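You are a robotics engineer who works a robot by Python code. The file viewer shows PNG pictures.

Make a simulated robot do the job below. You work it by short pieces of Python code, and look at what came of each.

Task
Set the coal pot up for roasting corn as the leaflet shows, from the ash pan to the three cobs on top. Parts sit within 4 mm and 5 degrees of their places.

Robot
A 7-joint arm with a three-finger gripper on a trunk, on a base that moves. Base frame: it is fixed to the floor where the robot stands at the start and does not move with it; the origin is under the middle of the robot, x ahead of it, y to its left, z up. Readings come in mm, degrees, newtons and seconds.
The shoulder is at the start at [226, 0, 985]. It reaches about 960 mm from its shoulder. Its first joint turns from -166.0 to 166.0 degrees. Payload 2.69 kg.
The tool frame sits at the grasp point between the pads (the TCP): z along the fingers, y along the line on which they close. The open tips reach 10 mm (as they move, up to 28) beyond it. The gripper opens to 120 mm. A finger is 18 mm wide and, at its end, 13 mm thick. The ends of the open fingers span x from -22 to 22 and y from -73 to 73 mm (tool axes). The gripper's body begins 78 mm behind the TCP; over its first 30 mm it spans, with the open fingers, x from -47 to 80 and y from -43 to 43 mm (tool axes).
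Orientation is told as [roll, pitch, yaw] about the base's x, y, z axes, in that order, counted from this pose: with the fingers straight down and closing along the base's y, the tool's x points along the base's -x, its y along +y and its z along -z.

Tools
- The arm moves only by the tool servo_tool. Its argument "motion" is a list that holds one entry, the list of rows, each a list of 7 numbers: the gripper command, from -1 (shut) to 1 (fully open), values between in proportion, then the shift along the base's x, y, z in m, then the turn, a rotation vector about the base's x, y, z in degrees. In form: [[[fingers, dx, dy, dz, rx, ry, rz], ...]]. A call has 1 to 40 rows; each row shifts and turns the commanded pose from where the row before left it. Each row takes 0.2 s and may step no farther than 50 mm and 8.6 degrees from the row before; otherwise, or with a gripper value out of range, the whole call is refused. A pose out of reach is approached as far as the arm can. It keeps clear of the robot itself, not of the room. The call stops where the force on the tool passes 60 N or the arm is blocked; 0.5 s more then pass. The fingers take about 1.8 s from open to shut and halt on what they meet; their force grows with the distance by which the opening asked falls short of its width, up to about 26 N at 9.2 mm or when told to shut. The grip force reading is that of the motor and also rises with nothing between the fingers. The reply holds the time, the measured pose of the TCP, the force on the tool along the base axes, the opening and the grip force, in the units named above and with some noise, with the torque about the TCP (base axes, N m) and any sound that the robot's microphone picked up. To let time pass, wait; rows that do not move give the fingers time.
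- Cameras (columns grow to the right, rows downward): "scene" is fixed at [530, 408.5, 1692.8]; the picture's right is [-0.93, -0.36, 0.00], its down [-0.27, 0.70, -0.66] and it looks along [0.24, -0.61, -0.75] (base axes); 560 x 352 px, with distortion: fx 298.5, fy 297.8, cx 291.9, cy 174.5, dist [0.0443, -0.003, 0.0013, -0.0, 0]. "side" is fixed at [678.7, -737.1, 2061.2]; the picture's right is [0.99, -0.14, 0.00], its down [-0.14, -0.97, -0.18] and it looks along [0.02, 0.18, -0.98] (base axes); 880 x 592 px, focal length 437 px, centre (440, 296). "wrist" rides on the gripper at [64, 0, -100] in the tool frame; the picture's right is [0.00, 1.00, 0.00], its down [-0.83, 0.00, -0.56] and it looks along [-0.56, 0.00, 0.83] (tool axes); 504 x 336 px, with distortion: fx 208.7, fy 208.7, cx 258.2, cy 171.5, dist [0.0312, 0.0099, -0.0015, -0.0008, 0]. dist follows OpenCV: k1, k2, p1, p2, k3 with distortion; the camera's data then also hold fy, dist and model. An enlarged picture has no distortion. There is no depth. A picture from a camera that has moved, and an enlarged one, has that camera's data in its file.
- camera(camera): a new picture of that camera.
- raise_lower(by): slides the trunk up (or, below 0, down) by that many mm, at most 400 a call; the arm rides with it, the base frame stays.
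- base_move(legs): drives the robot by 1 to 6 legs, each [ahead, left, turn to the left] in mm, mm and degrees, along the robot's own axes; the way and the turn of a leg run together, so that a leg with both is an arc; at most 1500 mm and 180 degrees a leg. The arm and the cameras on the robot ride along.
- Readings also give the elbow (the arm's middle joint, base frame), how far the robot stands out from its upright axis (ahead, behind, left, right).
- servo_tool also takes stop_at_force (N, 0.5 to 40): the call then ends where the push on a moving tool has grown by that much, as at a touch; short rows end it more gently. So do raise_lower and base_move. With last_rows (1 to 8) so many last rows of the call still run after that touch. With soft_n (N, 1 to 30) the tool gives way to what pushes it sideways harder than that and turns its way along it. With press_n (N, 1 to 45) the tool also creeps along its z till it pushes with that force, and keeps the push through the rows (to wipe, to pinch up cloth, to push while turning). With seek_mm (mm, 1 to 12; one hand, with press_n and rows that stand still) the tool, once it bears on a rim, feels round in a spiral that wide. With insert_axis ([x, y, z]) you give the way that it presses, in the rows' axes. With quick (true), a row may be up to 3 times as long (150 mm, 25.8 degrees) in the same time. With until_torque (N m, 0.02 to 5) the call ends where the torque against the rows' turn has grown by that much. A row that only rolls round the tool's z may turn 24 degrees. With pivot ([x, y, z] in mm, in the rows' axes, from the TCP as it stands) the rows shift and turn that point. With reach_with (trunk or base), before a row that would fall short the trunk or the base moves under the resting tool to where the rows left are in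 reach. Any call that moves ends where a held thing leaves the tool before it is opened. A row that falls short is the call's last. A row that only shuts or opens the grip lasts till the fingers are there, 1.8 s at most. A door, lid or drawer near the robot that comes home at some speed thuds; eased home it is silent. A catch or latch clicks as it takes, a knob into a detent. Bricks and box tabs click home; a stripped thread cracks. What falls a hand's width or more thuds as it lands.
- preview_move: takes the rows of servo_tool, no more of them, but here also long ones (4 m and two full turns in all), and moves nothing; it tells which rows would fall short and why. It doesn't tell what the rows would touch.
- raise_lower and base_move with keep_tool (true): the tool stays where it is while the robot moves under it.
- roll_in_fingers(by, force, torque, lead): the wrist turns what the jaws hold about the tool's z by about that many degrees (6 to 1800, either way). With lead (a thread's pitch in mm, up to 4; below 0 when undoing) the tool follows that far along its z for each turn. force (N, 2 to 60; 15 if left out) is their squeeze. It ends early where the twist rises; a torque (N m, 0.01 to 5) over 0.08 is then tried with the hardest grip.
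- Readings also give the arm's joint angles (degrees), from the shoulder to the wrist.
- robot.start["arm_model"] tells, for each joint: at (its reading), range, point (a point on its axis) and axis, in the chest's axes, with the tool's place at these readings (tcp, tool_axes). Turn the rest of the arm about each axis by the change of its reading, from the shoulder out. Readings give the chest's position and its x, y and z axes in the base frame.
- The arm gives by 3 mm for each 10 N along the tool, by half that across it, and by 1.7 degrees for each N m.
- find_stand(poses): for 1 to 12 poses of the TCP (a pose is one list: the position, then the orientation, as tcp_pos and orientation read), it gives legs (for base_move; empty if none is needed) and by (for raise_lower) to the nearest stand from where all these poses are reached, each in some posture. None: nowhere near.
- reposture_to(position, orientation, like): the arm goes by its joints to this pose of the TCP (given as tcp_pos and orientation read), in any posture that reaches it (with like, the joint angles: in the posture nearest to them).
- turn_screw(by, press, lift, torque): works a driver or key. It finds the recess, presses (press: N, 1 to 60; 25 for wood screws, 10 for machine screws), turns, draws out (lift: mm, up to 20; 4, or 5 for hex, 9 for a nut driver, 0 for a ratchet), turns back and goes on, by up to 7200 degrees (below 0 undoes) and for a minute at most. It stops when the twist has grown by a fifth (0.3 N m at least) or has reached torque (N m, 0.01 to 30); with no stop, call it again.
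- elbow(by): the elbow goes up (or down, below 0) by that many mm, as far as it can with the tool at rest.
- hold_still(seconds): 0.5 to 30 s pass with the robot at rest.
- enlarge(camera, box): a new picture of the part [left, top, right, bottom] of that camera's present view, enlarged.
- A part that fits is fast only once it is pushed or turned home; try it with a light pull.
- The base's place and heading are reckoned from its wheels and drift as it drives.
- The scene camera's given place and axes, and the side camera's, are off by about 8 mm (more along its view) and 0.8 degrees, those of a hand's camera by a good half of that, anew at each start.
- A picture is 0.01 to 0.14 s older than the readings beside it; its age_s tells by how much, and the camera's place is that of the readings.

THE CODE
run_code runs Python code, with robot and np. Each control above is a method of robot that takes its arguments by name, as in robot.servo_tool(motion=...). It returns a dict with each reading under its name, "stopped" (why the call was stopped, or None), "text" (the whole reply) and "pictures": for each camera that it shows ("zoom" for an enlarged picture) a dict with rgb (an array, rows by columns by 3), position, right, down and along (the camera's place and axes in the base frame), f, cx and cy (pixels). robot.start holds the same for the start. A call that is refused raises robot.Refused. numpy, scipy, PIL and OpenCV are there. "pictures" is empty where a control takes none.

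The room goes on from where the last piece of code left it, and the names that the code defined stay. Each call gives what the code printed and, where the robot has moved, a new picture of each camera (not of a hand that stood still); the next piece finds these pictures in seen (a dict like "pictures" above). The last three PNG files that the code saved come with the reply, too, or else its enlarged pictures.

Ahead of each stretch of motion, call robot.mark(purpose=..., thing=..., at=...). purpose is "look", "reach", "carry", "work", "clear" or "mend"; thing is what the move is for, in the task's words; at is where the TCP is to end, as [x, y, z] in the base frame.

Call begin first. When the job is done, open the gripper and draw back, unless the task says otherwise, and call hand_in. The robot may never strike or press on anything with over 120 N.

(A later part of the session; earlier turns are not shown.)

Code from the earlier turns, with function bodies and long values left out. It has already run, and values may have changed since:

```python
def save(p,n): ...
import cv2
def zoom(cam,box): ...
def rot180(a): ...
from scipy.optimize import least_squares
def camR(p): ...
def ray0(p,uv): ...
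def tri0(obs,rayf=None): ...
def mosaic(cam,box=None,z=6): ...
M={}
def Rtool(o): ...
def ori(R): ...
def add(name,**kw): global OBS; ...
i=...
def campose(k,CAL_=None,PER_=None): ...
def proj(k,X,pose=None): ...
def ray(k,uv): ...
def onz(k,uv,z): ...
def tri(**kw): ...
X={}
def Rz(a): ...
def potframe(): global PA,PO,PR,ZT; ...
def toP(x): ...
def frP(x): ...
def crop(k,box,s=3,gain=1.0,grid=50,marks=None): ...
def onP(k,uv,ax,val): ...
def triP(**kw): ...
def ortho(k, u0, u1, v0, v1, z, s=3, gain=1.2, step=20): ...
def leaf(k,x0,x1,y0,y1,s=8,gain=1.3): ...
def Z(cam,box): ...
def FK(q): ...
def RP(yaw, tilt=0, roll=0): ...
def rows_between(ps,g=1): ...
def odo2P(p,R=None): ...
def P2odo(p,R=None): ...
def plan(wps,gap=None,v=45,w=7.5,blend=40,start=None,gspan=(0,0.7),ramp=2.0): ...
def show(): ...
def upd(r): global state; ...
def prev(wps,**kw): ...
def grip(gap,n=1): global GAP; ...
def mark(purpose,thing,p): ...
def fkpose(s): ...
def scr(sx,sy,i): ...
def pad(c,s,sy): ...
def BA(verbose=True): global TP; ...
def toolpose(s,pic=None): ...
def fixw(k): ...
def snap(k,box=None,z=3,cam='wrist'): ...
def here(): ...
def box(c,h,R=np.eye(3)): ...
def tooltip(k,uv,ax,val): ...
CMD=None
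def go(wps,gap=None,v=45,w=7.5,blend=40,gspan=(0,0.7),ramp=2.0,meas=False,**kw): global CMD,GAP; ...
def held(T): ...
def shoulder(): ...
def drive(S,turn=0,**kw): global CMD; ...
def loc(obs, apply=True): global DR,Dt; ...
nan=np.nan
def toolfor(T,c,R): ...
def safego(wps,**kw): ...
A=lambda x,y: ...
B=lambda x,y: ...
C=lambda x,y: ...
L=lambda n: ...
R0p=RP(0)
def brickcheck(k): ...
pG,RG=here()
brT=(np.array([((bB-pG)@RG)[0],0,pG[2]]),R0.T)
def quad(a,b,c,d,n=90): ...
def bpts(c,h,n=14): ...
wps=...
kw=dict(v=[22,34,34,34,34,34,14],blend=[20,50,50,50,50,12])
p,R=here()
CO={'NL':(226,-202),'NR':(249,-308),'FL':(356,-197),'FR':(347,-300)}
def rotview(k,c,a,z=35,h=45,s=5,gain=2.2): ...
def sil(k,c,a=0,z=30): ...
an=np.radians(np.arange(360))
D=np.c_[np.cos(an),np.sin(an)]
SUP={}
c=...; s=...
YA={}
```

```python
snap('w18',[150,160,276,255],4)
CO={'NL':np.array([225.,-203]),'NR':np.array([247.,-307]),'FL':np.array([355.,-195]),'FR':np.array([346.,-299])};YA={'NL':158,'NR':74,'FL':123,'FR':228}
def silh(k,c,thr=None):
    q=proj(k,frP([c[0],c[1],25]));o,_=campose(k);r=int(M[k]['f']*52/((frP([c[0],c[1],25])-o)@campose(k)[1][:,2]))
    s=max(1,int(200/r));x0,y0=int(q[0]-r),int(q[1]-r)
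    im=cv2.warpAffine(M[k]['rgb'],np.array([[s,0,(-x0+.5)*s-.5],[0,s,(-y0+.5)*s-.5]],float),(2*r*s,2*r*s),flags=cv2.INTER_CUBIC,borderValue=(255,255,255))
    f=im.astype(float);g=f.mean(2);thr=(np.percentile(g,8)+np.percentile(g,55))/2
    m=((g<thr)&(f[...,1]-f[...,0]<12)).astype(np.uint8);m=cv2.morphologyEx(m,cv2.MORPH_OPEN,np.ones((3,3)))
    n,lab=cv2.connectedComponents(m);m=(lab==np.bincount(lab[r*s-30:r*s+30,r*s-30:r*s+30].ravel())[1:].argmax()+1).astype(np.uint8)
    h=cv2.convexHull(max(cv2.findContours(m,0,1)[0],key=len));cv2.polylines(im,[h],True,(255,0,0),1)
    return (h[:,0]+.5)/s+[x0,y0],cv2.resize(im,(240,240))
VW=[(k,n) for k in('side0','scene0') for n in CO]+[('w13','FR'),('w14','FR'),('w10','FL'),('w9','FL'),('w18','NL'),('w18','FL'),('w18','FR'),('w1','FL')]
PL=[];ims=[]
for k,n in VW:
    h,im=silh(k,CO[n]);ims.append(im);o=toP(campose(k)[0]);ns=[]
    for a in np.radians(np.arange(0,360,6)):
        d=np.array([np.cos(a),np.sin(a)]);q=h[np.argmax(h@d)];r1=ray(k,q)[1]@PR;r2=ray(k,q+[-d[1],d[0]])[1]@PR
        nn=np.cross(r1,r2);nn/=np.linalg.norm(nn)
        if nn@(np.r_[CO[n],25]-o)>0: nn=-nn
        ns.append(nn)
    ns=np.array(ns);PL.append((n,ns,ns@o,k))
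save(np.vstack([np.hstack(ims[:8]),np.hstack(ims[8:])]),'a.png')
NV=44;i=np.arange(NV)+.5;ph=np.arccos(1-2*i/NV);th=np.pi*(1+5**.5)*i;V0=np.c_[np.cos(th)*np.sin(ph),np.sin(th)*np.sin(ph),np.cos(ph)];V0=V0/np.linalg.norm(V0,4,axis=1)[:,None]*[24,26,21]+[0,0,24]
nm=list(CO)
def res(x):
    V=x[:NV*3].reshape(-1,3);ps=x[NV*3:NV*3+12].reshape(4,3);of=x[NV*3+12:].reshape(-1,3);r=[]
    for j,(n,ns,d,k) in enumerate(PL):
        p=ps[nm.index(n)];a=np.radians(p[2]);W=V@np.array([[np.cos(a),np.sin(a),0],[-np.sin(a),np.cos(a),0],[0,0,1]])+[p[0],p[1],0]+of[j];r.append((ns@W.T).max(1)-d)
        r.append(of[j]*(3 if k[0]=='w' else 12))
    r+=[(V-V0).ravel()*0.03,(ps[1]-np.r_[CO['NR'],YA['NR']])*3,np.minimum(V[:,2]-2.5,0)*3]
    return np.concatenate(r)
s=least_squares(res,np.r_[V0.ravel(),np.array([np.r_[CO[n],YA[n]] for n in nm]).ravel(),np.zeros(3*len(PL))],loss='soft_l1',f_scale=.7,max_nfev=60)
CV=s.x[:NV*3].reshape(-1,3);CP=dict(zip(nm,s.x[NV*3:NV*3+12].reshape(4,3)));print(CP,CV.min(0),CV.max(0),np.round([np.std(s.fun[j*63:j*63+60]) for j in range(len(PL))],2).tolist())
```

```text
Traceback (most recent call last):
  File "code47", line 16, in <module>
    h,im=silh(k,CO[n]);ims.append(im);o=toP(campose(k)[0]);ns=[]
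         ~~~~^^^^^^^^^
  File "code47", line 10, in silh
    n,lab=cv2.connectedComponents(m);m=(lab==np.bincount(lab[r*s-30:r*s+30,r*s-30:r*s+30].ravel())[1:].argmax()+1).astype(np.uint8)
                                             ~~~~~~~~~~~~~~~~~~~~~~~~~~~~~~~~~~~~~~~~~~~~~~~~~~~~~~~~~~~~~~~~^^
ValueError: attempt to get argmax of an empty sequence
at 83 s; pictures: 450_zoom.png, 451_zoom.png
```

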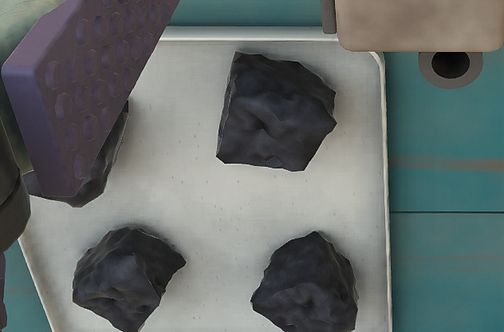

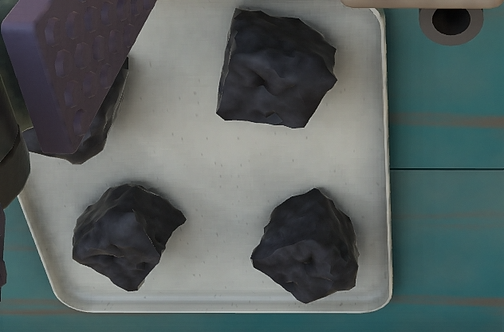

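```python
def silh(k,c,thr=None):
    q=proj(k,frP([c[0],c[1],25]));o,_=campose(k);r=int(M[k]['f']*52/((frP([c[0],c[1],25])-o)@campose(k)[1][:,2]))
    s=max(1,int(200/r));x0,y0=int(q[0]-r),int(q[1]-r)
    im=cv2.warpAffine(M[k]['rgb'],np.array([[s,0,(-x0+.5)*s-.5],[0,s,(-y0+.5)*s-.5]],float),(2*r*s,2*r*s),flags=cv2.INTER_CUBIC,borderValue=(255,255,255))
    f=im.astype(float);g=f.mean(2);thr=.6*np.median(g[r*s-30:r*s+30,r*s-30:r*s+30])+.4*np.percentile(g[g<250],75)
    m=((g<thr)&(f[...,1]-f[...,0]<12)).astype(np.uint8);m=cv2.morphologyEx(m,cv2.MORPH_OPEN,np.ones((3,3)))
    n,lab=cv2.connectedComponents(m);m=(lab==np.bincount(lab[r*s-30:r*s+30,r*s-30:r*s+30].ravel())[1:].argmax()+1).astype(np.uint8)
    h=cv2.convexHull(max(cv2.findContours(m,0,1)[0],key=len));cv2.polylines(im,[h],True,(255,0,0),1)
    return (h[:,0]+.5)/s+[x0,y0],cv2.resize(im,(240,240),interpolation=cv2.INTER_AREA)
PL=[];ims=[]
for k,n in VW:
    h,im=silh(k,CO[n]);ims.append(im);o=toP(campose(k)[0]);ns=[]
    for a in np.radians(np.arange(0,360,6)):
        d=np.array([np.cos(a),np.sin(a)]);q=h[np.argmax(h@d)];r1=ray(k,q)[1]@PR;r2=ray(k,q+[-d[1],d[0]])[1]@PR
        nn=np.cross(r1,r2);nn/=np.linalg.norm(nn)
        if nn@(np.r_[CO[n],25]-o)>0: nn=-nn
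        ns.append(nn)
    ns=np.array(ns);PL.append((n,ns,ns@o,k))
save(np.vstack([np.hstack(ims[:8]),np.hstack(ims[8:])]),'a.png')
NV=44;i=np.arange(NV)+.5;ph=np.arccos(1-2*i/NV);th=np.pi*(1+5**.5)*i;V0=np.c_[np.cos(th)*np.sin(ph),np.sin(th)*np.sin(ph),np.cos(ph)];V0=V0/np.linalg.norm(V0,4,axis=1)[:,None]*[22,24,20]+[0,0,24]
nm=list(CO)
def res(x):
    V=x[:NV*3].reshape(-1,3);ps=x[NV*3:NV*3+12].reshape(4,3);of=x[NV*3+12:].reshape(-1,3);r=[]
    for j,(n,ns,d,k) in enumerate(PL):
        p=ps[nm.index(n)];a=np.radians(p[2]);W=V@np.array([[np.cos(a),np.sin(a),0],[-np.sin(a),np.cos(a),0],[0,0,1]])+[p[0],p[1],0]+of[j];r.append((ns@W.T).max(1)-d)
        r.append(of[j]*(3 if k[0]=='w' else 12))
    r+=[(V-V0).ravel()*0.03,(ps[1]-np.r_[CO['NR'],YA['NR']])*3,np.minimum(V[:,2]-2.5,0)*3]
    return np.concatenate(r)
s=least_squares(res,np.r_[V0.ravel(),np.array([np.r_[CO[n],YA[n]] for n in nm]).ravel(),np.zeros(3*len(PL))],max_nfev=40)
s=least_squares(res,s.x,loss='soft_l1',f_scale=.7,max_nfev=40)
CV=s.x[:NV*3].reshape(-1,3);CP=dict(zip(nm,s.x[NV*3:NV*3+12].reshape(4,3)));print(CP,CV.min(0),CV.max(0),np.round([np.std(s.fun[j*63:j*63+60]) for j in range(len(PL))],2).tolist())
```

```text
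{'NL': array([ 226.9, -201.7,  165.1]), 'NR': array([ 247., -307.,   74.]), 'FL': array([ 356.4, -193.2,  123.7]), 'FR': array([ 347. , -297.1,  222.7])} [-24.1 -30.2   2.3] [24.3 25.6 53.8] [0.35, 0.33, 0.37, 0.81, 1.07, 1.73, 0.97, 0.78, 0.4, 0.46, 1.35, 10.34, 0.47, 1.38, 0.47, 8.48]
at 83 s; pictures: a.png
```

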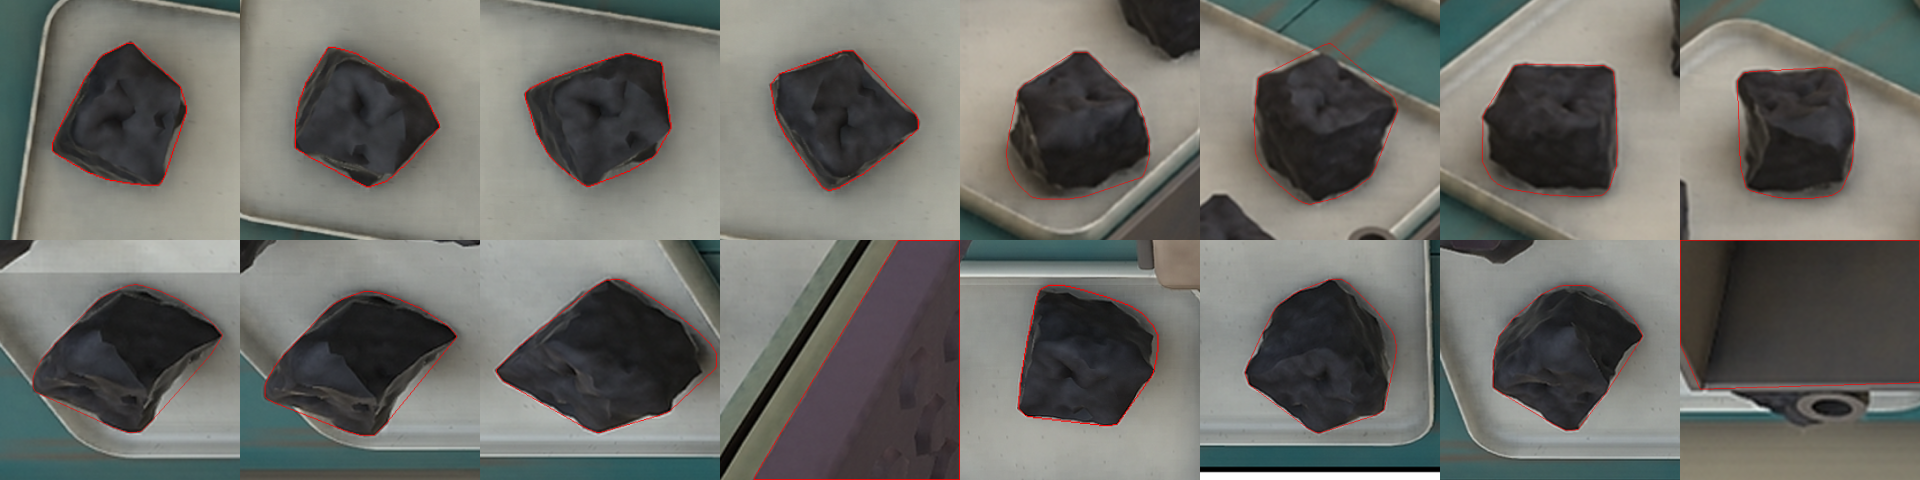

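```python
VW[11]=('w9','FR');VW[15]=('w1','FR')
def silh(k,c,w=None):
    w=w or (.24 if k.startswith('scene') else .3)
    q=proj(k,frP([c[0],c[1],c[2] if len(c)>2 else 25]));o,_=campose(k);r=int(M[k]['f']*52/((frP([c[0],c[1],25])-o)@campose(k)[1][:,2]))
    s=max(1,int(200/r));x0,y0=int(q[0]-r),int(q[1]-r)
    im=cv2.warpAffine(M[k]['rgb'],np.array([[s,0,(-x0+.5)*s-.5],[0,s,(-y0+.5)*s-.5]],float),(2*r*s,2*r*s),flags=cv2.INTER_CUBIC,borderValue=(255,255,255))
    f=im.astype(float);g=f.mean(2);thr=(1-w)*np.median(g[r*s-30:r*s+30,r*s-30:r*s+30])+w*np.percentile(g[g<250],75)
    m=((g<thr)&(f[...,1]-f[...,0]<10)).astype(np.uint8);m=cv2.morphologyEx(m,cv2.MORPH_OPEN,np.ones((3,3)))
    n,lab=cv2.connectedComponents(m);m=(lab==np.bincount(lab[r*s-30:r*s+30,r*s-30:r*s+30].ravel())[1:].argmax()+1).astype(np.uint8)
    h=cv2.convexHull(max(cv2.findContours(m,0,1)[0],key=len));cv2.polylines(im,[h],True,(255,0,0),1)
    return (h[:,0]+.5)/s+[x0,y0],cv2.resize(im,(200,200),interpolation=cv2.INTER_AREA)
PL=[];ims=[]
for k,n in VW:
    h,im=silh(k,CO[n]);ims.append(im);o=toP(campose(k)[0]);ns=[]
    for a in np.radians(np.arange(0,360,6)):
        d=np.array([np.cos(a),np.sin(a)]);q=h[np.argmax(h@d)];r1=ray(k,q)[1]@PR;r2=ray(k,q+[-d[1],d[0]])[1]@PR
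        nn=np.cross(r1,r2);nn/=np.linalg.norm(nn)
        if nn@(np.r_[CO[n],25]-o)>0: nn=-nn
        ns.append(nn)
    ns=np.array(ns);PL.append((n,ns,ns@o,k))
save(np.vstack([np.hstack(ims[:8]),np.hstack(ims[8:])]),'a.png')
s=least_squares(res,np.r_[V0.ravel(),np.array([CP[n] for n in nm]).ravel(),np.zeros(3*len(PL))],max_nfev=40)
s=least_squares(res,s.x,loss='soft_l1',f_scale=.7,max_nfev=40)
CV=s.x[:NV*3].reshape(-1,3);CP=dict(zip(nm,s.x[NV*3:NV*3+12].reshape(4,3)));print(CP,CV.min(0),CV.max(0),np.round([np.std(s.fun[j*63:j*63+60]) for j in range(len(PL))],2).tolist())
LS=np.array([(553,372),(558,358),(580,338),(612,314),(625,309),(655,312),(700,330),(725,345),(745,368),(741,405),(728,432),(700,452),(680,472),(660,476),(630,470),(600,455),(570,440),(558,410)],float)
PJ=np.array([[1.757,-2.498,0],[-1.317,-0.923,-2.6]]);hL=(LS@D.T).max(0);out=[]
for a in range(-180,180,2):
    h=((CV@Rz(a).T@PJ.T)@D.T).max(0);Am=np.c_[D,np.ones(360)];x=np.linalg.lstsq(Am,hL-h,rcond=None)[0];out.append((np.std(hL-h-Am@x),a,x))
for e,a,x in sorted(out,key=lambda t:t[0])[:8]: W=CV@Rz(a).T;print(round(e,1),a,x,(W.min(0)+W.max(0))/2,np.ptp(W,axis=0))
e,a,x=min(out,key=lambda t:t[0]);im=leaf('wL6',-110,-30,-80,-10,16,gain=1.8)
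from scipy.spatial import ConvexHull
q=CV@Rz(a).T@PJ.T+x[:2];cv2.polylines(im,[q[ConvexHull(q).vertices].astype(np.int32)],True,(0,255,0),1);save(cv2.resize(im[270:620,360:780],None,fx=2,fy=2),'b.png')
```

```text
{'NL': array([ 227. , -201.4,  166.6]), 'NR': array([ 247., -307.,   74.]), 'FL': array([ 356.7, -193.3,  123.9]), 'FR': array([ 346. , -296.7,  226.3])} [-24.4 -30.1   4. ] [24.4 26.2 44. ] [0.23, 0.2, 0.26, 0.39, 0.73, 0.28, 0.56, 0.47, 0.41, 0.47, 0.43, 0.25, 0.35, 0.48, 0.23, 0.43]
2.9 12 [642.3 449.8  -0.3] [-1.4  0.4 24. ] [50.9 55.4 40. ]
3.0 10 [642.6 449.8  -0.4] [-1.4 -0.1 24. ] [49.9 55.4 40. ]
3.1 14 [642.1 449.8  -0.2] [-1.5  1.  24. ] [51.9 55.4 40. ]
3.2 8 [642.9 449.7  -0.5] [-1.3 -0.7 24. ] [48.7 55.3 40. ]
3.4 16 [641.9 449.9  -0.1] [-1.6  1.6 24. ] [52.9 55.3 40. ]
3.5 6 [643.2 449.7  -0.5] [-1.1 -1.2 24. ] [47.9 55.2 40. ]
3.8 18 [641.8 449.9  -0. ] [-1.6  1.8 24. ] [53.8 55.8 40. ]
3.9 4 [643.5 449.6  -0.6] [-0.5 -1.5 24. ] [47.6 55.6 40. ]
at 83 s; pictures: a.png, b.png
```

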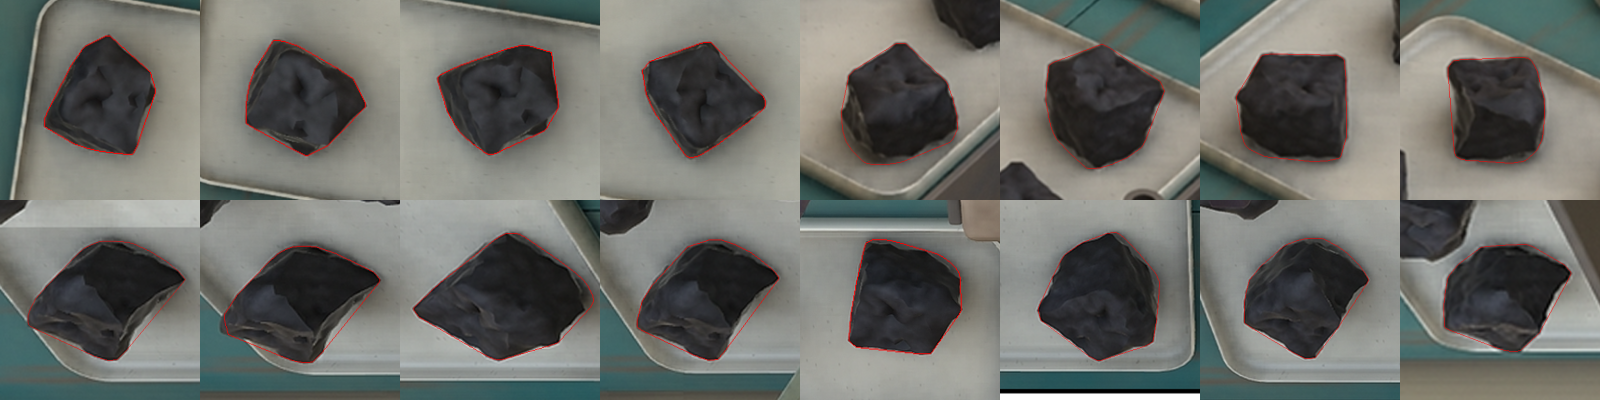

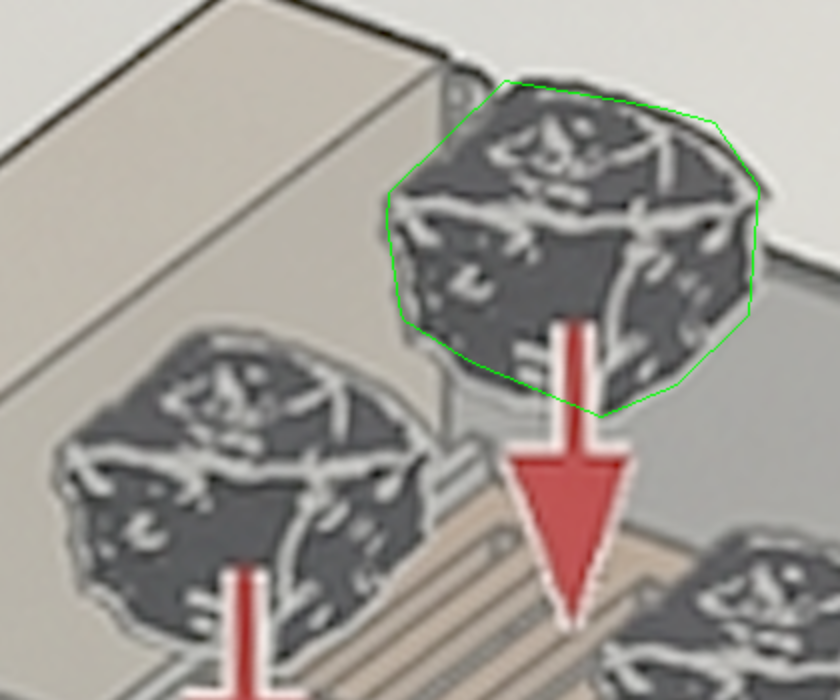

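```python
H=ConvexHull(CV);rng=np.random.default_rng(0);SP=[];SN=[]
for sx,eq in zip(H.simplices,H.equations):
    T=CV[sx];ar=np.linalg.norm(np.cross(T[1]-T[0],T[2]-T[0]))/2;w=rng.dirichlet([1,1,1],int(ar*4)+1);SP.append(w@T);SN+= [eq[:3]]*len(w)
SP=np.vstack(SP);SN=np.array(SN)
im=np.full((560,560,3),255,np.uint8)
for z,col in [(8,(160,160,160)),(16,(0,0,255)),(24,(0,160,0)),(32,(255,140,0)),(39,(255,0,0))]:
    q=SP[np.abs(SP[:,2]-z)<.5][:,:2];q=q[ConvexHull(q).vertices];cv2.polylines(im,[np.c_[280-8*q[:,1],280-8*q[:,0]].astype(np.int32)],True,col,1,cv2.LINE_AA)
cv2.drawMarker(im,(280,280),(0,0,0));save(im,'a.png')
def contacts(g,zt=15,x0=0):
    Q=SP@Rz(g)-[x0,0,0];out=[]
    for lo,hi,sg in [(-22,-4,1),(4,22,1),(-9,9,-1)]:
        m=np.where((Q[:,0]>lo)&(Q[:,0]<hi)&(Q[:,2]>zt))[0];out.append(Q[m[np.argmax(sg*Q[m,1])]])
    return np.array(out)
pv=None
for g in range(-180,181,2):
    c=contacts(g);d=c[0,1]-c[1,1]
    if pv is not None and d*pv<0: print(g,c.round(1).tolist(),round(max(c[0,1],c[1,1])-c[2,1],1))
    pv=d
def fingerpts(gap):
    P_=[];h=gap/2
    for xc,sg in [(-13,1),(13,1),(0,-1)]:
        P_.append(bpts((xc,sg*(h+6.75),6),(9,6.75,21.3),8))
        a=np.linspace(0,6.28,24)
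        for dx in(-11,0,11): P_.append(np.c_[np.full(24,xc+dx),sg*(h+12.3)+10*np.cos(a),-24.6+10*np.sin(a)])
    return np.vstack(P_)
def room(p,R,gap):
    W=p+fingerpts(gap)@R.T
    def d(a,lim,top): return np.where(W[:,2]<top,lim-np.abs(W[:,a]),np.hypot(np.maximum(lim-np.abs(W[:,a]),0),W[:,2]-top)).min()
    kn=np.linalg.norm(np.maximum(np.abs(W-[-.8,.9,114])-[18,6,17.5],0),axis=1).min()
    return np.array([d(0,91.3,154.6),d(1,107,174),kn])
print('knuckle',tooltip('w16',(1165,447),0,23),tooltip('w16',(1030,440),0,23),tooltip('w16',(1098,408),0,23))
```

```text
-156 [[-4.1, 29.7, 18.4], [4.0, 30.6, 30.0], [9.0, -29.0, 35.7]] 59.6
-96 [[-4.3, 22.8, 15.1], [4.3, 22.8, 15.4], [-9.0, -24.6, 29.4]] 47.5
-46 [[-4.0, 29.1, 15.3], [4.0, 29.2, 20.1], [-3.4, -27.7, 15.3]] 56.9
-4 [[-4.4, 24.9, 15.0], [5.5, 24.7, 15.2], [9.0, -28.6, 29.8]] 53.5
46 [[-4.1, 28.3, 33.0], [4.0, 29.3, 33.9], [-5.7, -29.2, 15.2]] 58.4
90 [[-4.5, 24.3, 17.6], [4.7, 24.1, 23.7], [8.9, -23.8, 24.7]] 48.1
132 [[-4.2, 26.6, 16.7], [4.0, 26.8, 15.9], [2.0, -30.8, 15.0]] 57.6
164 [[-17.7, 26.1, 33.9], [4.0, 25.9, 15.0], [-8.9, -26.9, 15.1]] 53.0
knuckle [ 23.   46.9 -27.7] [ 23.   32.2 -26.1] [ 23.   44.1 -17.4]
at 83 s; pictures: a.png
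```

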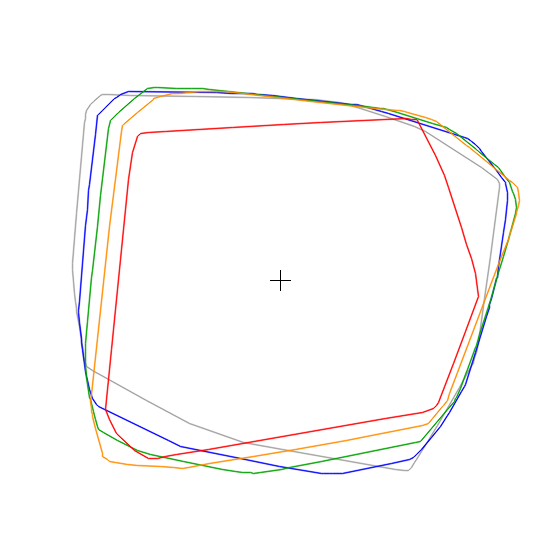

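```python
def coalgrasp(n,g):
    c=CP[n];off=Rz(c[2])@[-.6,-1,0];return np.array([c[0]+off[0],c[1]+off[1],46.5]),c[2]+g
def yawpath(pts,y0,y1,f0=0.,f1=1.):
    # spread a long yaw turn over the waypoints by path length
    p0=here()[0];ps=np.array([p0]+[np.array(p,float) for p in pts]);s=np.r_[0,np.cumsum(np.linalg.norm(np.diff(ps,axis=0),axis=1))]
    t=np.clip((s-s[f0])/(s[f1]-s[f0]),0,1);return [(p,RP(y0+(y1-y0)*a)) for p,a in zip(ps[1:],t[1:])]
G,y=coalgrasp('NR',87)
mark('reach','coal',G)
drive((-285,-215))
safego(yawpath([(120,-440,195),G+[0,0,95],G+[0,0,55]],0,y,0,2),gap=66,v=[45,45,22],w=8.4,blend=[60,25])
def coalmarks(k,c,z=0):
    W=frP(CV@Rz(c[2]).T+[c[0],c[1],z]);v=ConvexHull(proj(k,W)).vertices;return W[np.r_[v,v[0]]]
snap('w19');seams=[frP([[u,v,0] for v in np.linspace(-690,100,30)]) for u in (-148.8,5.7,159.6)]
save(crop('w19',[0,0,1470,987],1,1.3,grid=100,marks=seams+[coalmarks('w19',CP[n]) for n in ('NR','NL')]+[X[n] for n in X if n[0] in 'tpbT']),'a.png')
```

```text
P [ -13.4 -570.6  254.3] [0.0, 0.1, 0.21] F [-1.3 -0.1  0.3] M [-0.01, -0.01, 0.01] gap 75.8 0.1 q [14.5, 111.2, 72.8, 102.6, 65.0, 100.9, 74.7] elbow [  48.3 -222.2  406.3] stop None []
leg [-176.6 -417.     0. ] shoulder (array([-282. , -207.8,  266.2]), np.float64(17.534285310353905)) [120.7, -508.2, 0.2]
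P [ 249.1 -308.1  101.9] [-0.2, -0.2, 160.71] F [-0.5 -0.8  0.1] M [0.02, -0.04, 0.0] gap 66.3 0.1 q [-18.4, 106.0, 95.1, 92.8, 74.3, 84.6, -36.2] elbow [ 18.9 -28.5 363.2] stop None ["joints allow a turn about the tool's z of: [210.0, -140.0]"]
at 92 s; pictures: scene, wrist, side, a.png
```

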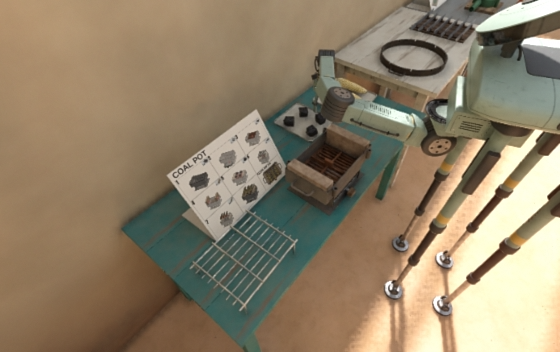

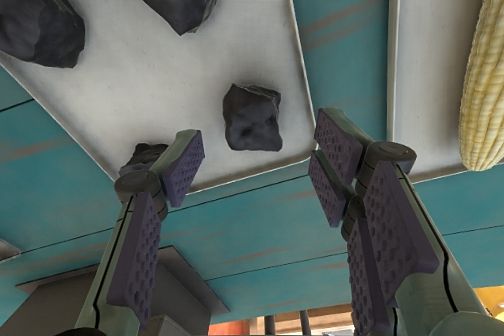

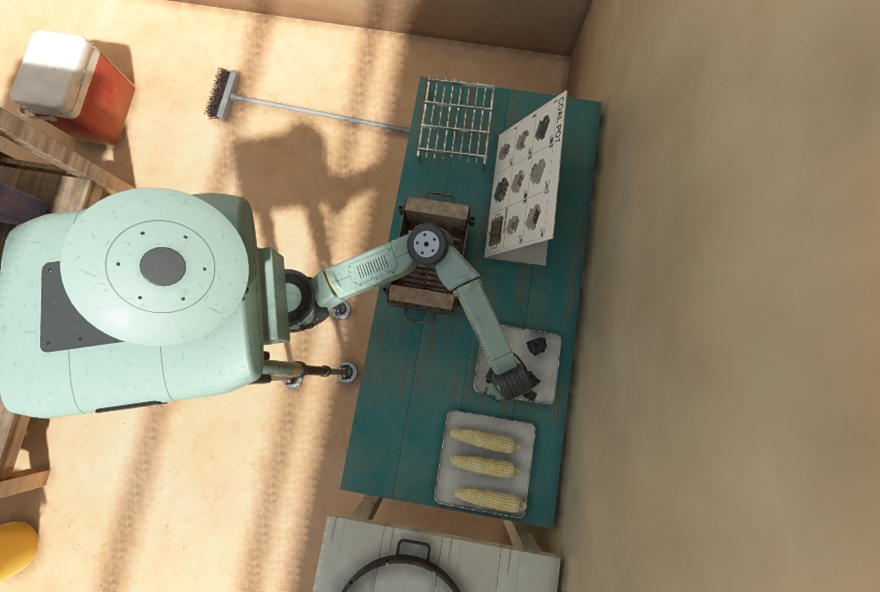

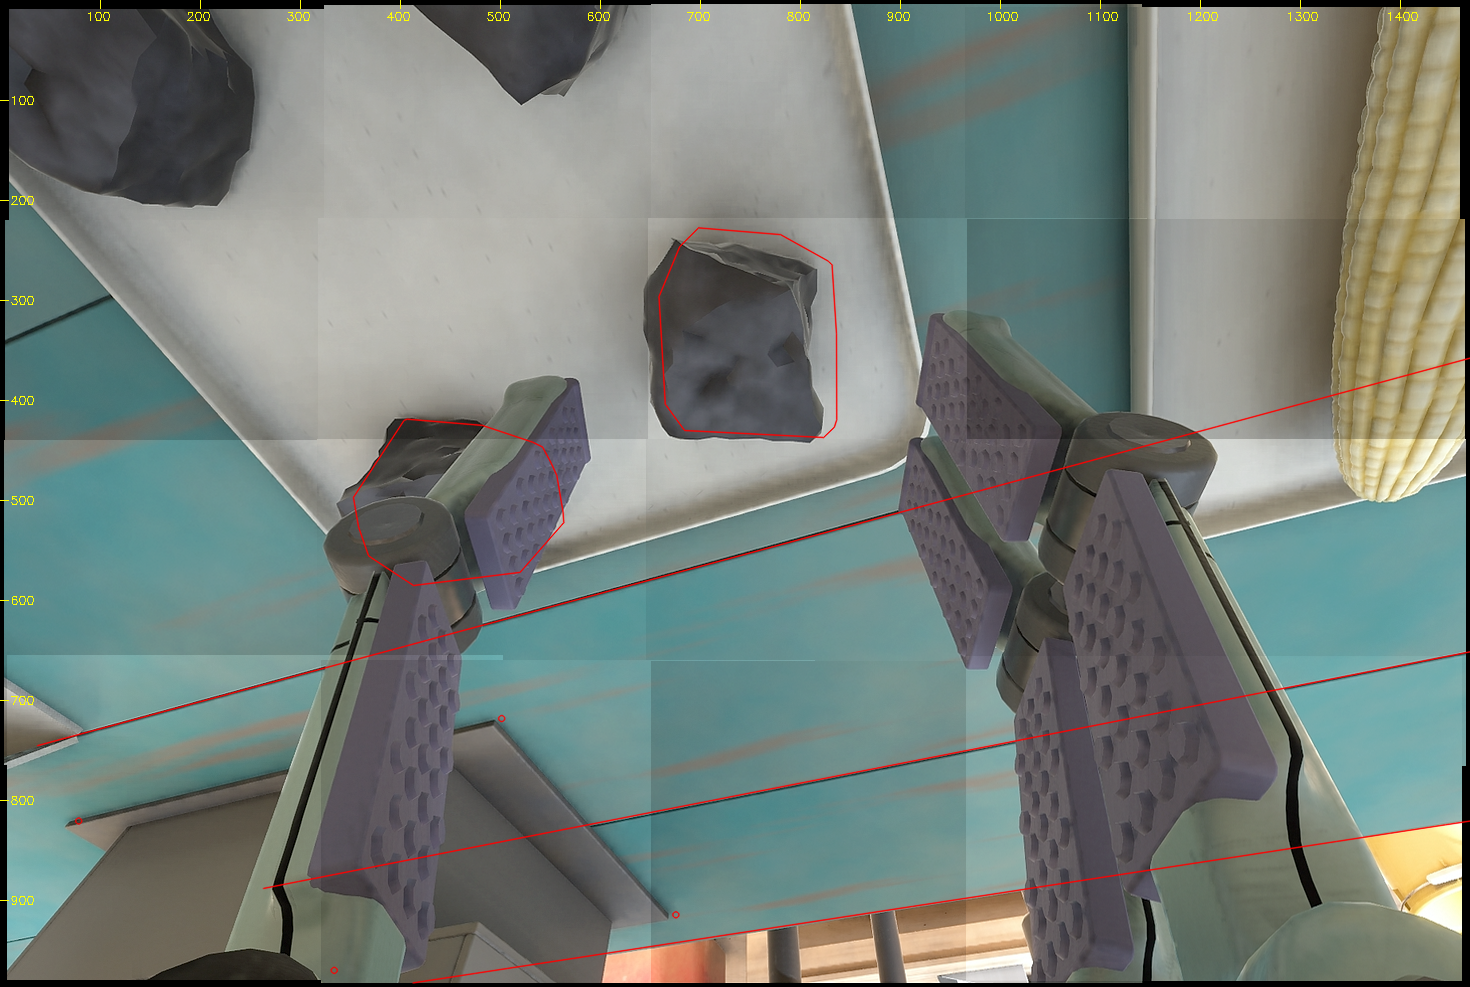

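```python
u1,u2,u3=L('TS1R')[0],L('TS2L')[0]+.3,L('TS3L')[0]+.6
o19=[('w19',(496,723),L('bFR')),('w19',(67,827),L('bFL')),('w19',(669,918),L('bNR'))]+[('w19',q,(u,nan,0)) for q,u in [((8,342),u3),((110,296),u3),((485,624),u2),((897,511),u2),((592,826),u1),((1012,741),u1)]]
loc(o19)
save(crop('w19',[300,180,900,600],2,1.6,marks=[coalmarks('w19',CP[n]) for n in ('NR','NL')]),'a.png')
TG={'NR':(47.2,54.4),'FL':(47.2,-53.2),'NL':(-46.6,54.4),'FR':(-46.6,-53.2)};GA={'NR':87,'FL':87,'NL':-94,'FR':-94}
for n in TG: print(n,room(np.r_[TG[n],138.8]+Rz(12)@[-.6,-1,0],RP(12+GA[n]),48),room(np.r_[TG[n],138.8]+Rz(12)@[-.6,-1,0],RP(12+GA[n]),56))
```

```text
corr [-1.51, -2.63, -0.04, -0.0, -0.0, -0.8, -0.14, -0.06, -0.0] sd [0.7, 0.96, 0.13] res [ 2.1  1.3 -0.9 -0.  -0.5 -1.3 -0.5 -1.4 -0.3 -0.  -0.7 -0.1 -0.6  0.5 -0.7]
P [ 247.6 -310.7  101.9] [-0.2, -0.2, 160.67] F [-0.5 -0.8  0.1] M [0.02, -0.04, 0.0] gap 66.3 0.1 q [-18.4, 106.0, 95.1, 92.8, 74.3, 84.6, -36.2] elbow [ 17.5 -31.  363.2] stop None ["joints allow a turn about the tool's z of: [210.0, -140.0]"]
NR [ 1.4 34.1 18.8] [-0.3 34.8 18.2]
FL [ 1.4 21.7 31.3] [-0.3 21.1 31.9]
NL [ 1.3 23.5 28. ] [-0.4 22.9 28.5]
FR [ 1.3 32.6 22.2] [-0.4 33.2 21.6]
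at 92 s; pictures: a.png
```

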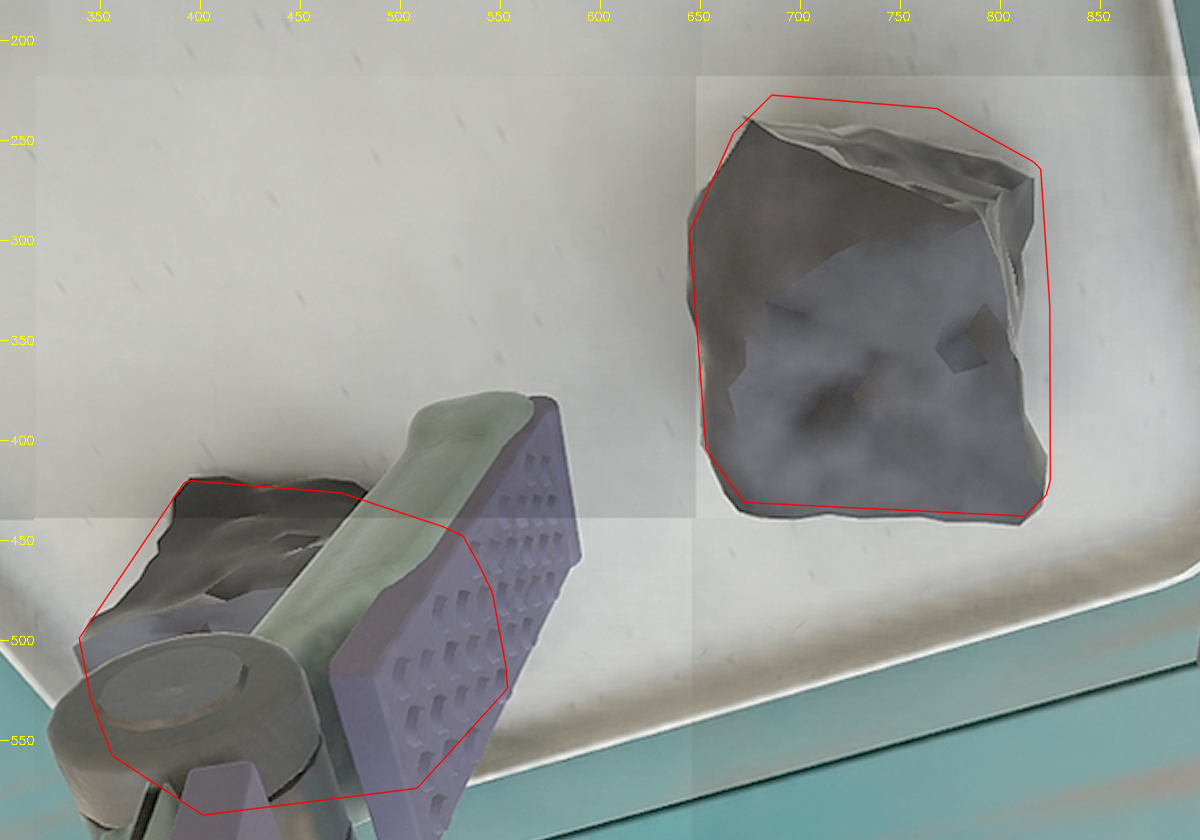

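```python
def coalgrasp(n,g):
    c=CP[n];off=Rz(c[2])@[-.4,-.5,0];return np.array([c[0]+off[0],c[1]+off[1],47.5]),c[2]+g
def pickcoal(n):
    global coT,pG,RG
    G,y=coalgrasp(n,GA[n])
    if np.linalg.norm(here()[0]-G)>6: go([(G+[0,0,30],RP(y)),(G,RP(y))],v=20)
    grip(0)
    pG,RG=here();t=(np.r_[CP[n][:2],0]-pG)@RG;t[1]=(np.r_[CP[n][:2],0]-G)@RG[:,1];coT=(t,RG.T@Rz(CP[n][2]));print(t)
    snap('wg',[168,90,336,202],3);c,R=held(coT);save(crop('wg',[0,0,500,335],1.6,1.6,marks=[coalmarks('wg',np.r_[c[:2],CP[n][2]])]),'a.png')
pickcoal('NR')
```

```text
P [ 250.  -308.8   47.1] [-0.16, -0.22, 160.67] F [1.1 0.6 0. ] M [0.01, -0.01, 0.0] gap 66.3 0.0 q [-18.1, 102.1, 99.2, 93.7, 78.3, 80.5, -36.8] elbow [ 23.8 -35.2 336.5] stop None ["joints allow a turn about the tool's z of: [210.0, -140.0]"]
P [ 249.9 -308.3   47.5] [-0.17, -0.16, 160.73] F [ 0.6  0.6 -0.4] M [-0.04, 0.02, 0.0] gap 46.6 25.0 q [-18.2, 102.2, 99.2, 93.8, 78.3, 80.4, -36.9] elbow [ 22.  -30.8 336.6] stop None ['mean force: [0.23, 0.06, 0.08]', "joints allow a turn about the tool's z of: [210.0, -140.0]"]
[-3.  -0.2 47.5]
at 94 s; pictures: scene, wrist, side, a.png
```

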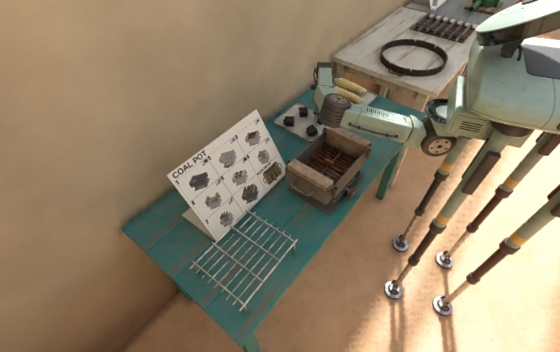

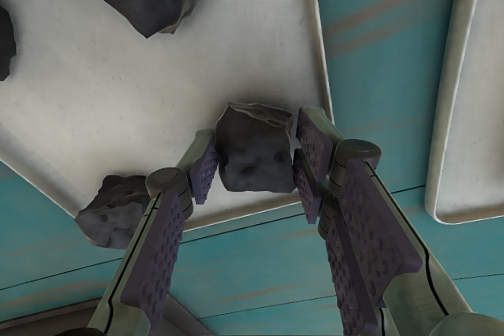

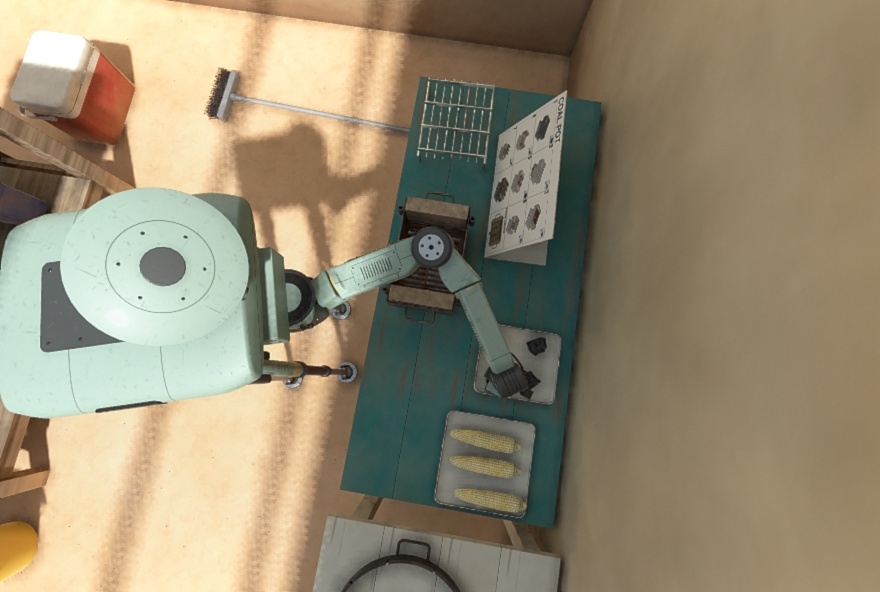

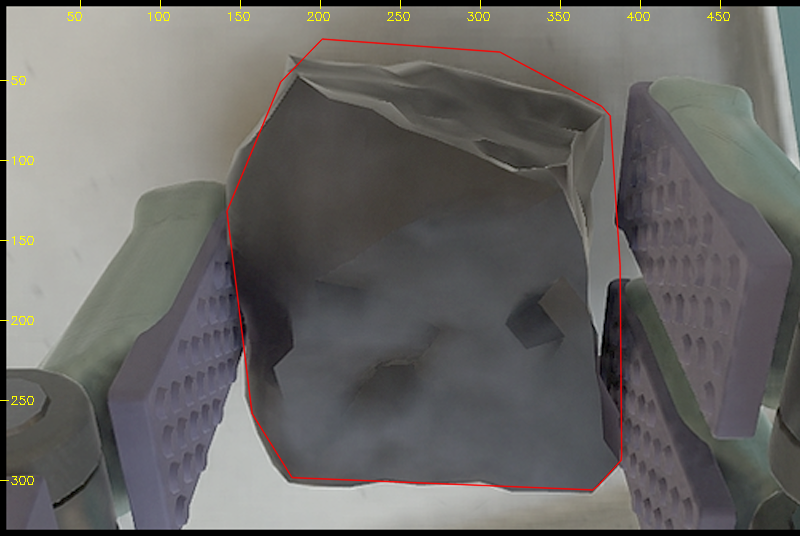

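```python
def carrycoal(n,via,y0):
    tg=np.r_[TG[n],92.6];tg[0]-=np.sign(tg[0])*0.6
    p,R=toolfor(coT,tg,Rz(12));y1=12+GA[n];y1+=(ori(R)[2]-y1+180)%360-180
    mark('carry','coal',p)
    safego(yawpath([pG+[0,0,60],via,(p[0],p[1],226),p+[0,0,9]],y0,y1,1,3),v=[30,45,42,24],w=8.4,blend=[30,60,28])
    c,_=held(coT);e=(tg-c)[:2];q=odo2P(CMD[0]);print('hover',c)
    go([(np.r_[q[:2]+.4*e,p[2]-3.5],RP(y1))],v=4,ramp=1,stop_at_force=3.5);print('down',held(coT)[0])
    snap('wp');c,R=held(coT);save(crop('wp',[0,0,1470,987],.8,1.6,grid=100,marks=[coalmarks('wp',np.r_[TG[n],12],92.6)]+box(np.array([-.8,.9,113.7]),np.array([18,6,17.4]))+[X[m] for m in X if m[0] in 'tp']),'a.png')
carrycoal('NR',(175,-90,228),161)
```

```text
P [ 47.9  51.4 149.1] [-0.22, -0.08, 98.64] F [ 0.4  1.1 -1.1] M [-0.02, -0.02, -0.01] gap 46.6 25.4 q [-80.7, 101.8, 78.8, 116.5, 74.5, 94.3, 61.3] elbow [-299.2  141.3  345.6] stop None ["joints allow a turn about the tool's z of: [110.0, -100.0]"]
hover [ 47.8  54.6 101.5]
P [ 47.4  51.5 140. ] [-0.27, -0.06, 98.69] F [-0.2  0.5 -0.2] M [0.01, -0.04, 0.0] gap 46.6 25.3 q [-80.8, 101.2, 79.8, 117.1, 75.5, 93.6, 61.0] elbow [-303.   144.4  342.8] stop stopped in row 5: the force on the tool changed by as much as was asked; the commanded pose now lies on the row's line, as far along as the tool got ["joints allow a turn about the tool's z of: [110.0, -110.0]", "stopped in row 5: the force on the tool changed by as much as was asked; the commanded pose now lies on the row's line, as far along as the tool got"]
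down [47.4 54.6 92.5]
at 100 s; pictures: scene, wrist, side, a.png
```

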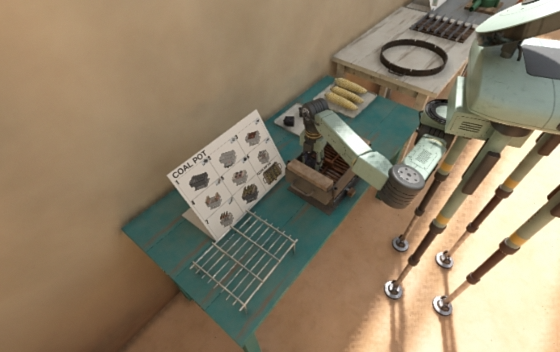

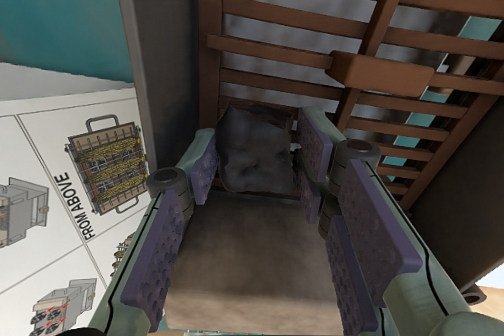

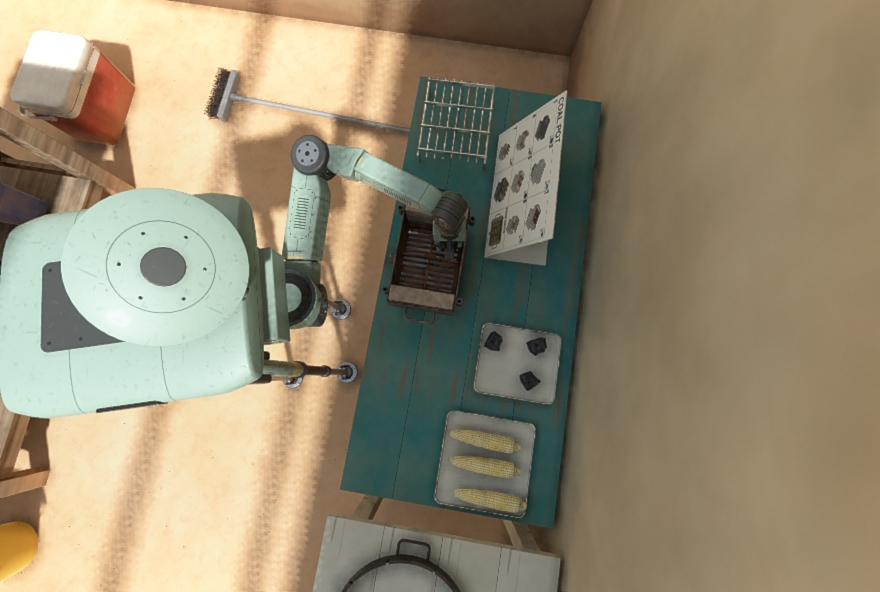

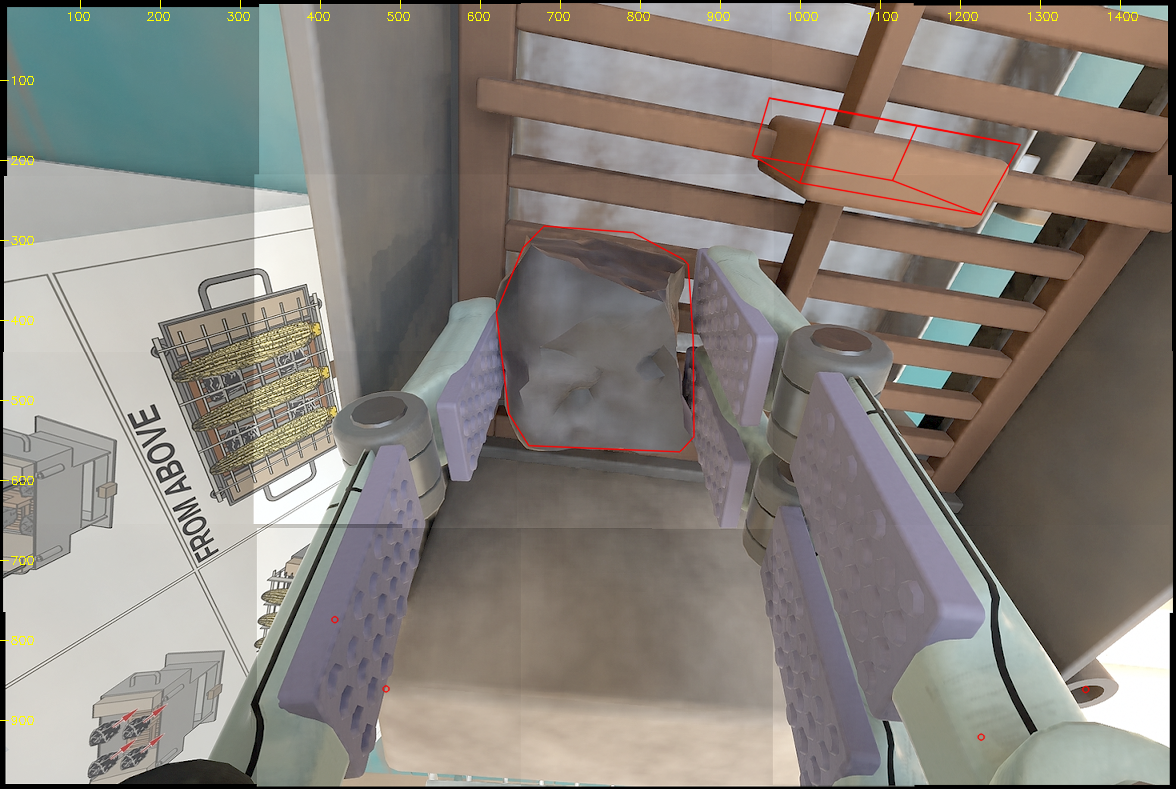

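```python
M['w20']=M['wp']
gr={'F':(82.3-.7,.9,106.2),'N':(-82.3-.7,.9,106.2)}
o20=[('w20',(1364,864),L('tNL')),('w20',(245,712),L('L4')),('w20',(597,122),gr['F'])]
loc(o20,apply=False);loc(o19+o20)
snap('side20',[380,180,527,279],6,'side');c,R=held(coT);print(c);q=proj('side20',frP(c+[0,0,20]));p,R=here()
save(crop('side20',[q[0]-130,q[1]-130,q[0]+130,q[1]+130],3.5,1.9,marks=[coalmarks('side20',np.r_[TG['NR'],12],92.6)]),'b.png')
snap('wL9',[60,110,160,222],5);save(leaf('wL9',10,125,5,90,12,gain=1.5),'c.png')
```

```text
corr [0.94, -2.65, -0.38, 0.0, -0.0, 0.02, -0.01, 0.03, -0.0] sd [0.57, 0.55, 0.1] res [ 2.4  2.9 -0.1 -3.6  3.   0.6  0.2 -3.  -0.2]
corr [0.96, -1.89, -0.24, 0.02, 0.63, -0.99, -0.05, -0.06, 0.01, -0.02, -0.64, 0.02, -0.04, 0.04, -0.05] sd [0.44, 0.46, 0.07] res [ 2.7  2.6 -0.1 -0.8 -0.8 -1.2 -0.4 -1.1 -0.3 -0.8 -1.2 -0.2  0.4  0.5 -0.4  2.6  3.4  0.  -2.9  2.5  0.7 -0.3 -3.6 -0.3]
P [ 48.4  49.6 140. ] [-0.27, -0.06, 98.45] F [-0.2  0.5 -0.2] M [0.01, -0.04, 0.0] gap 46.6 25.3 q [-80.8, 101.2, 79.8, 117.1, 75.5, 93.6, 61.0] elbow [-301.6  143.9  342.8] stop stopped in row 5: the force on the tool changed by as much as was asked; the commanded pose now lies on the row's line, as far along as the tool got ["joints allow a turn about the tool's z of: [110.0, -110.0]", "stopped in row 5: the force on the tool changed by as much as was asked; the commanded pose now lies on the row's line, as far along as the tool got"]
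[48.4 52.7 92.5]
at 100 s; pictures: b.png, c.png
```

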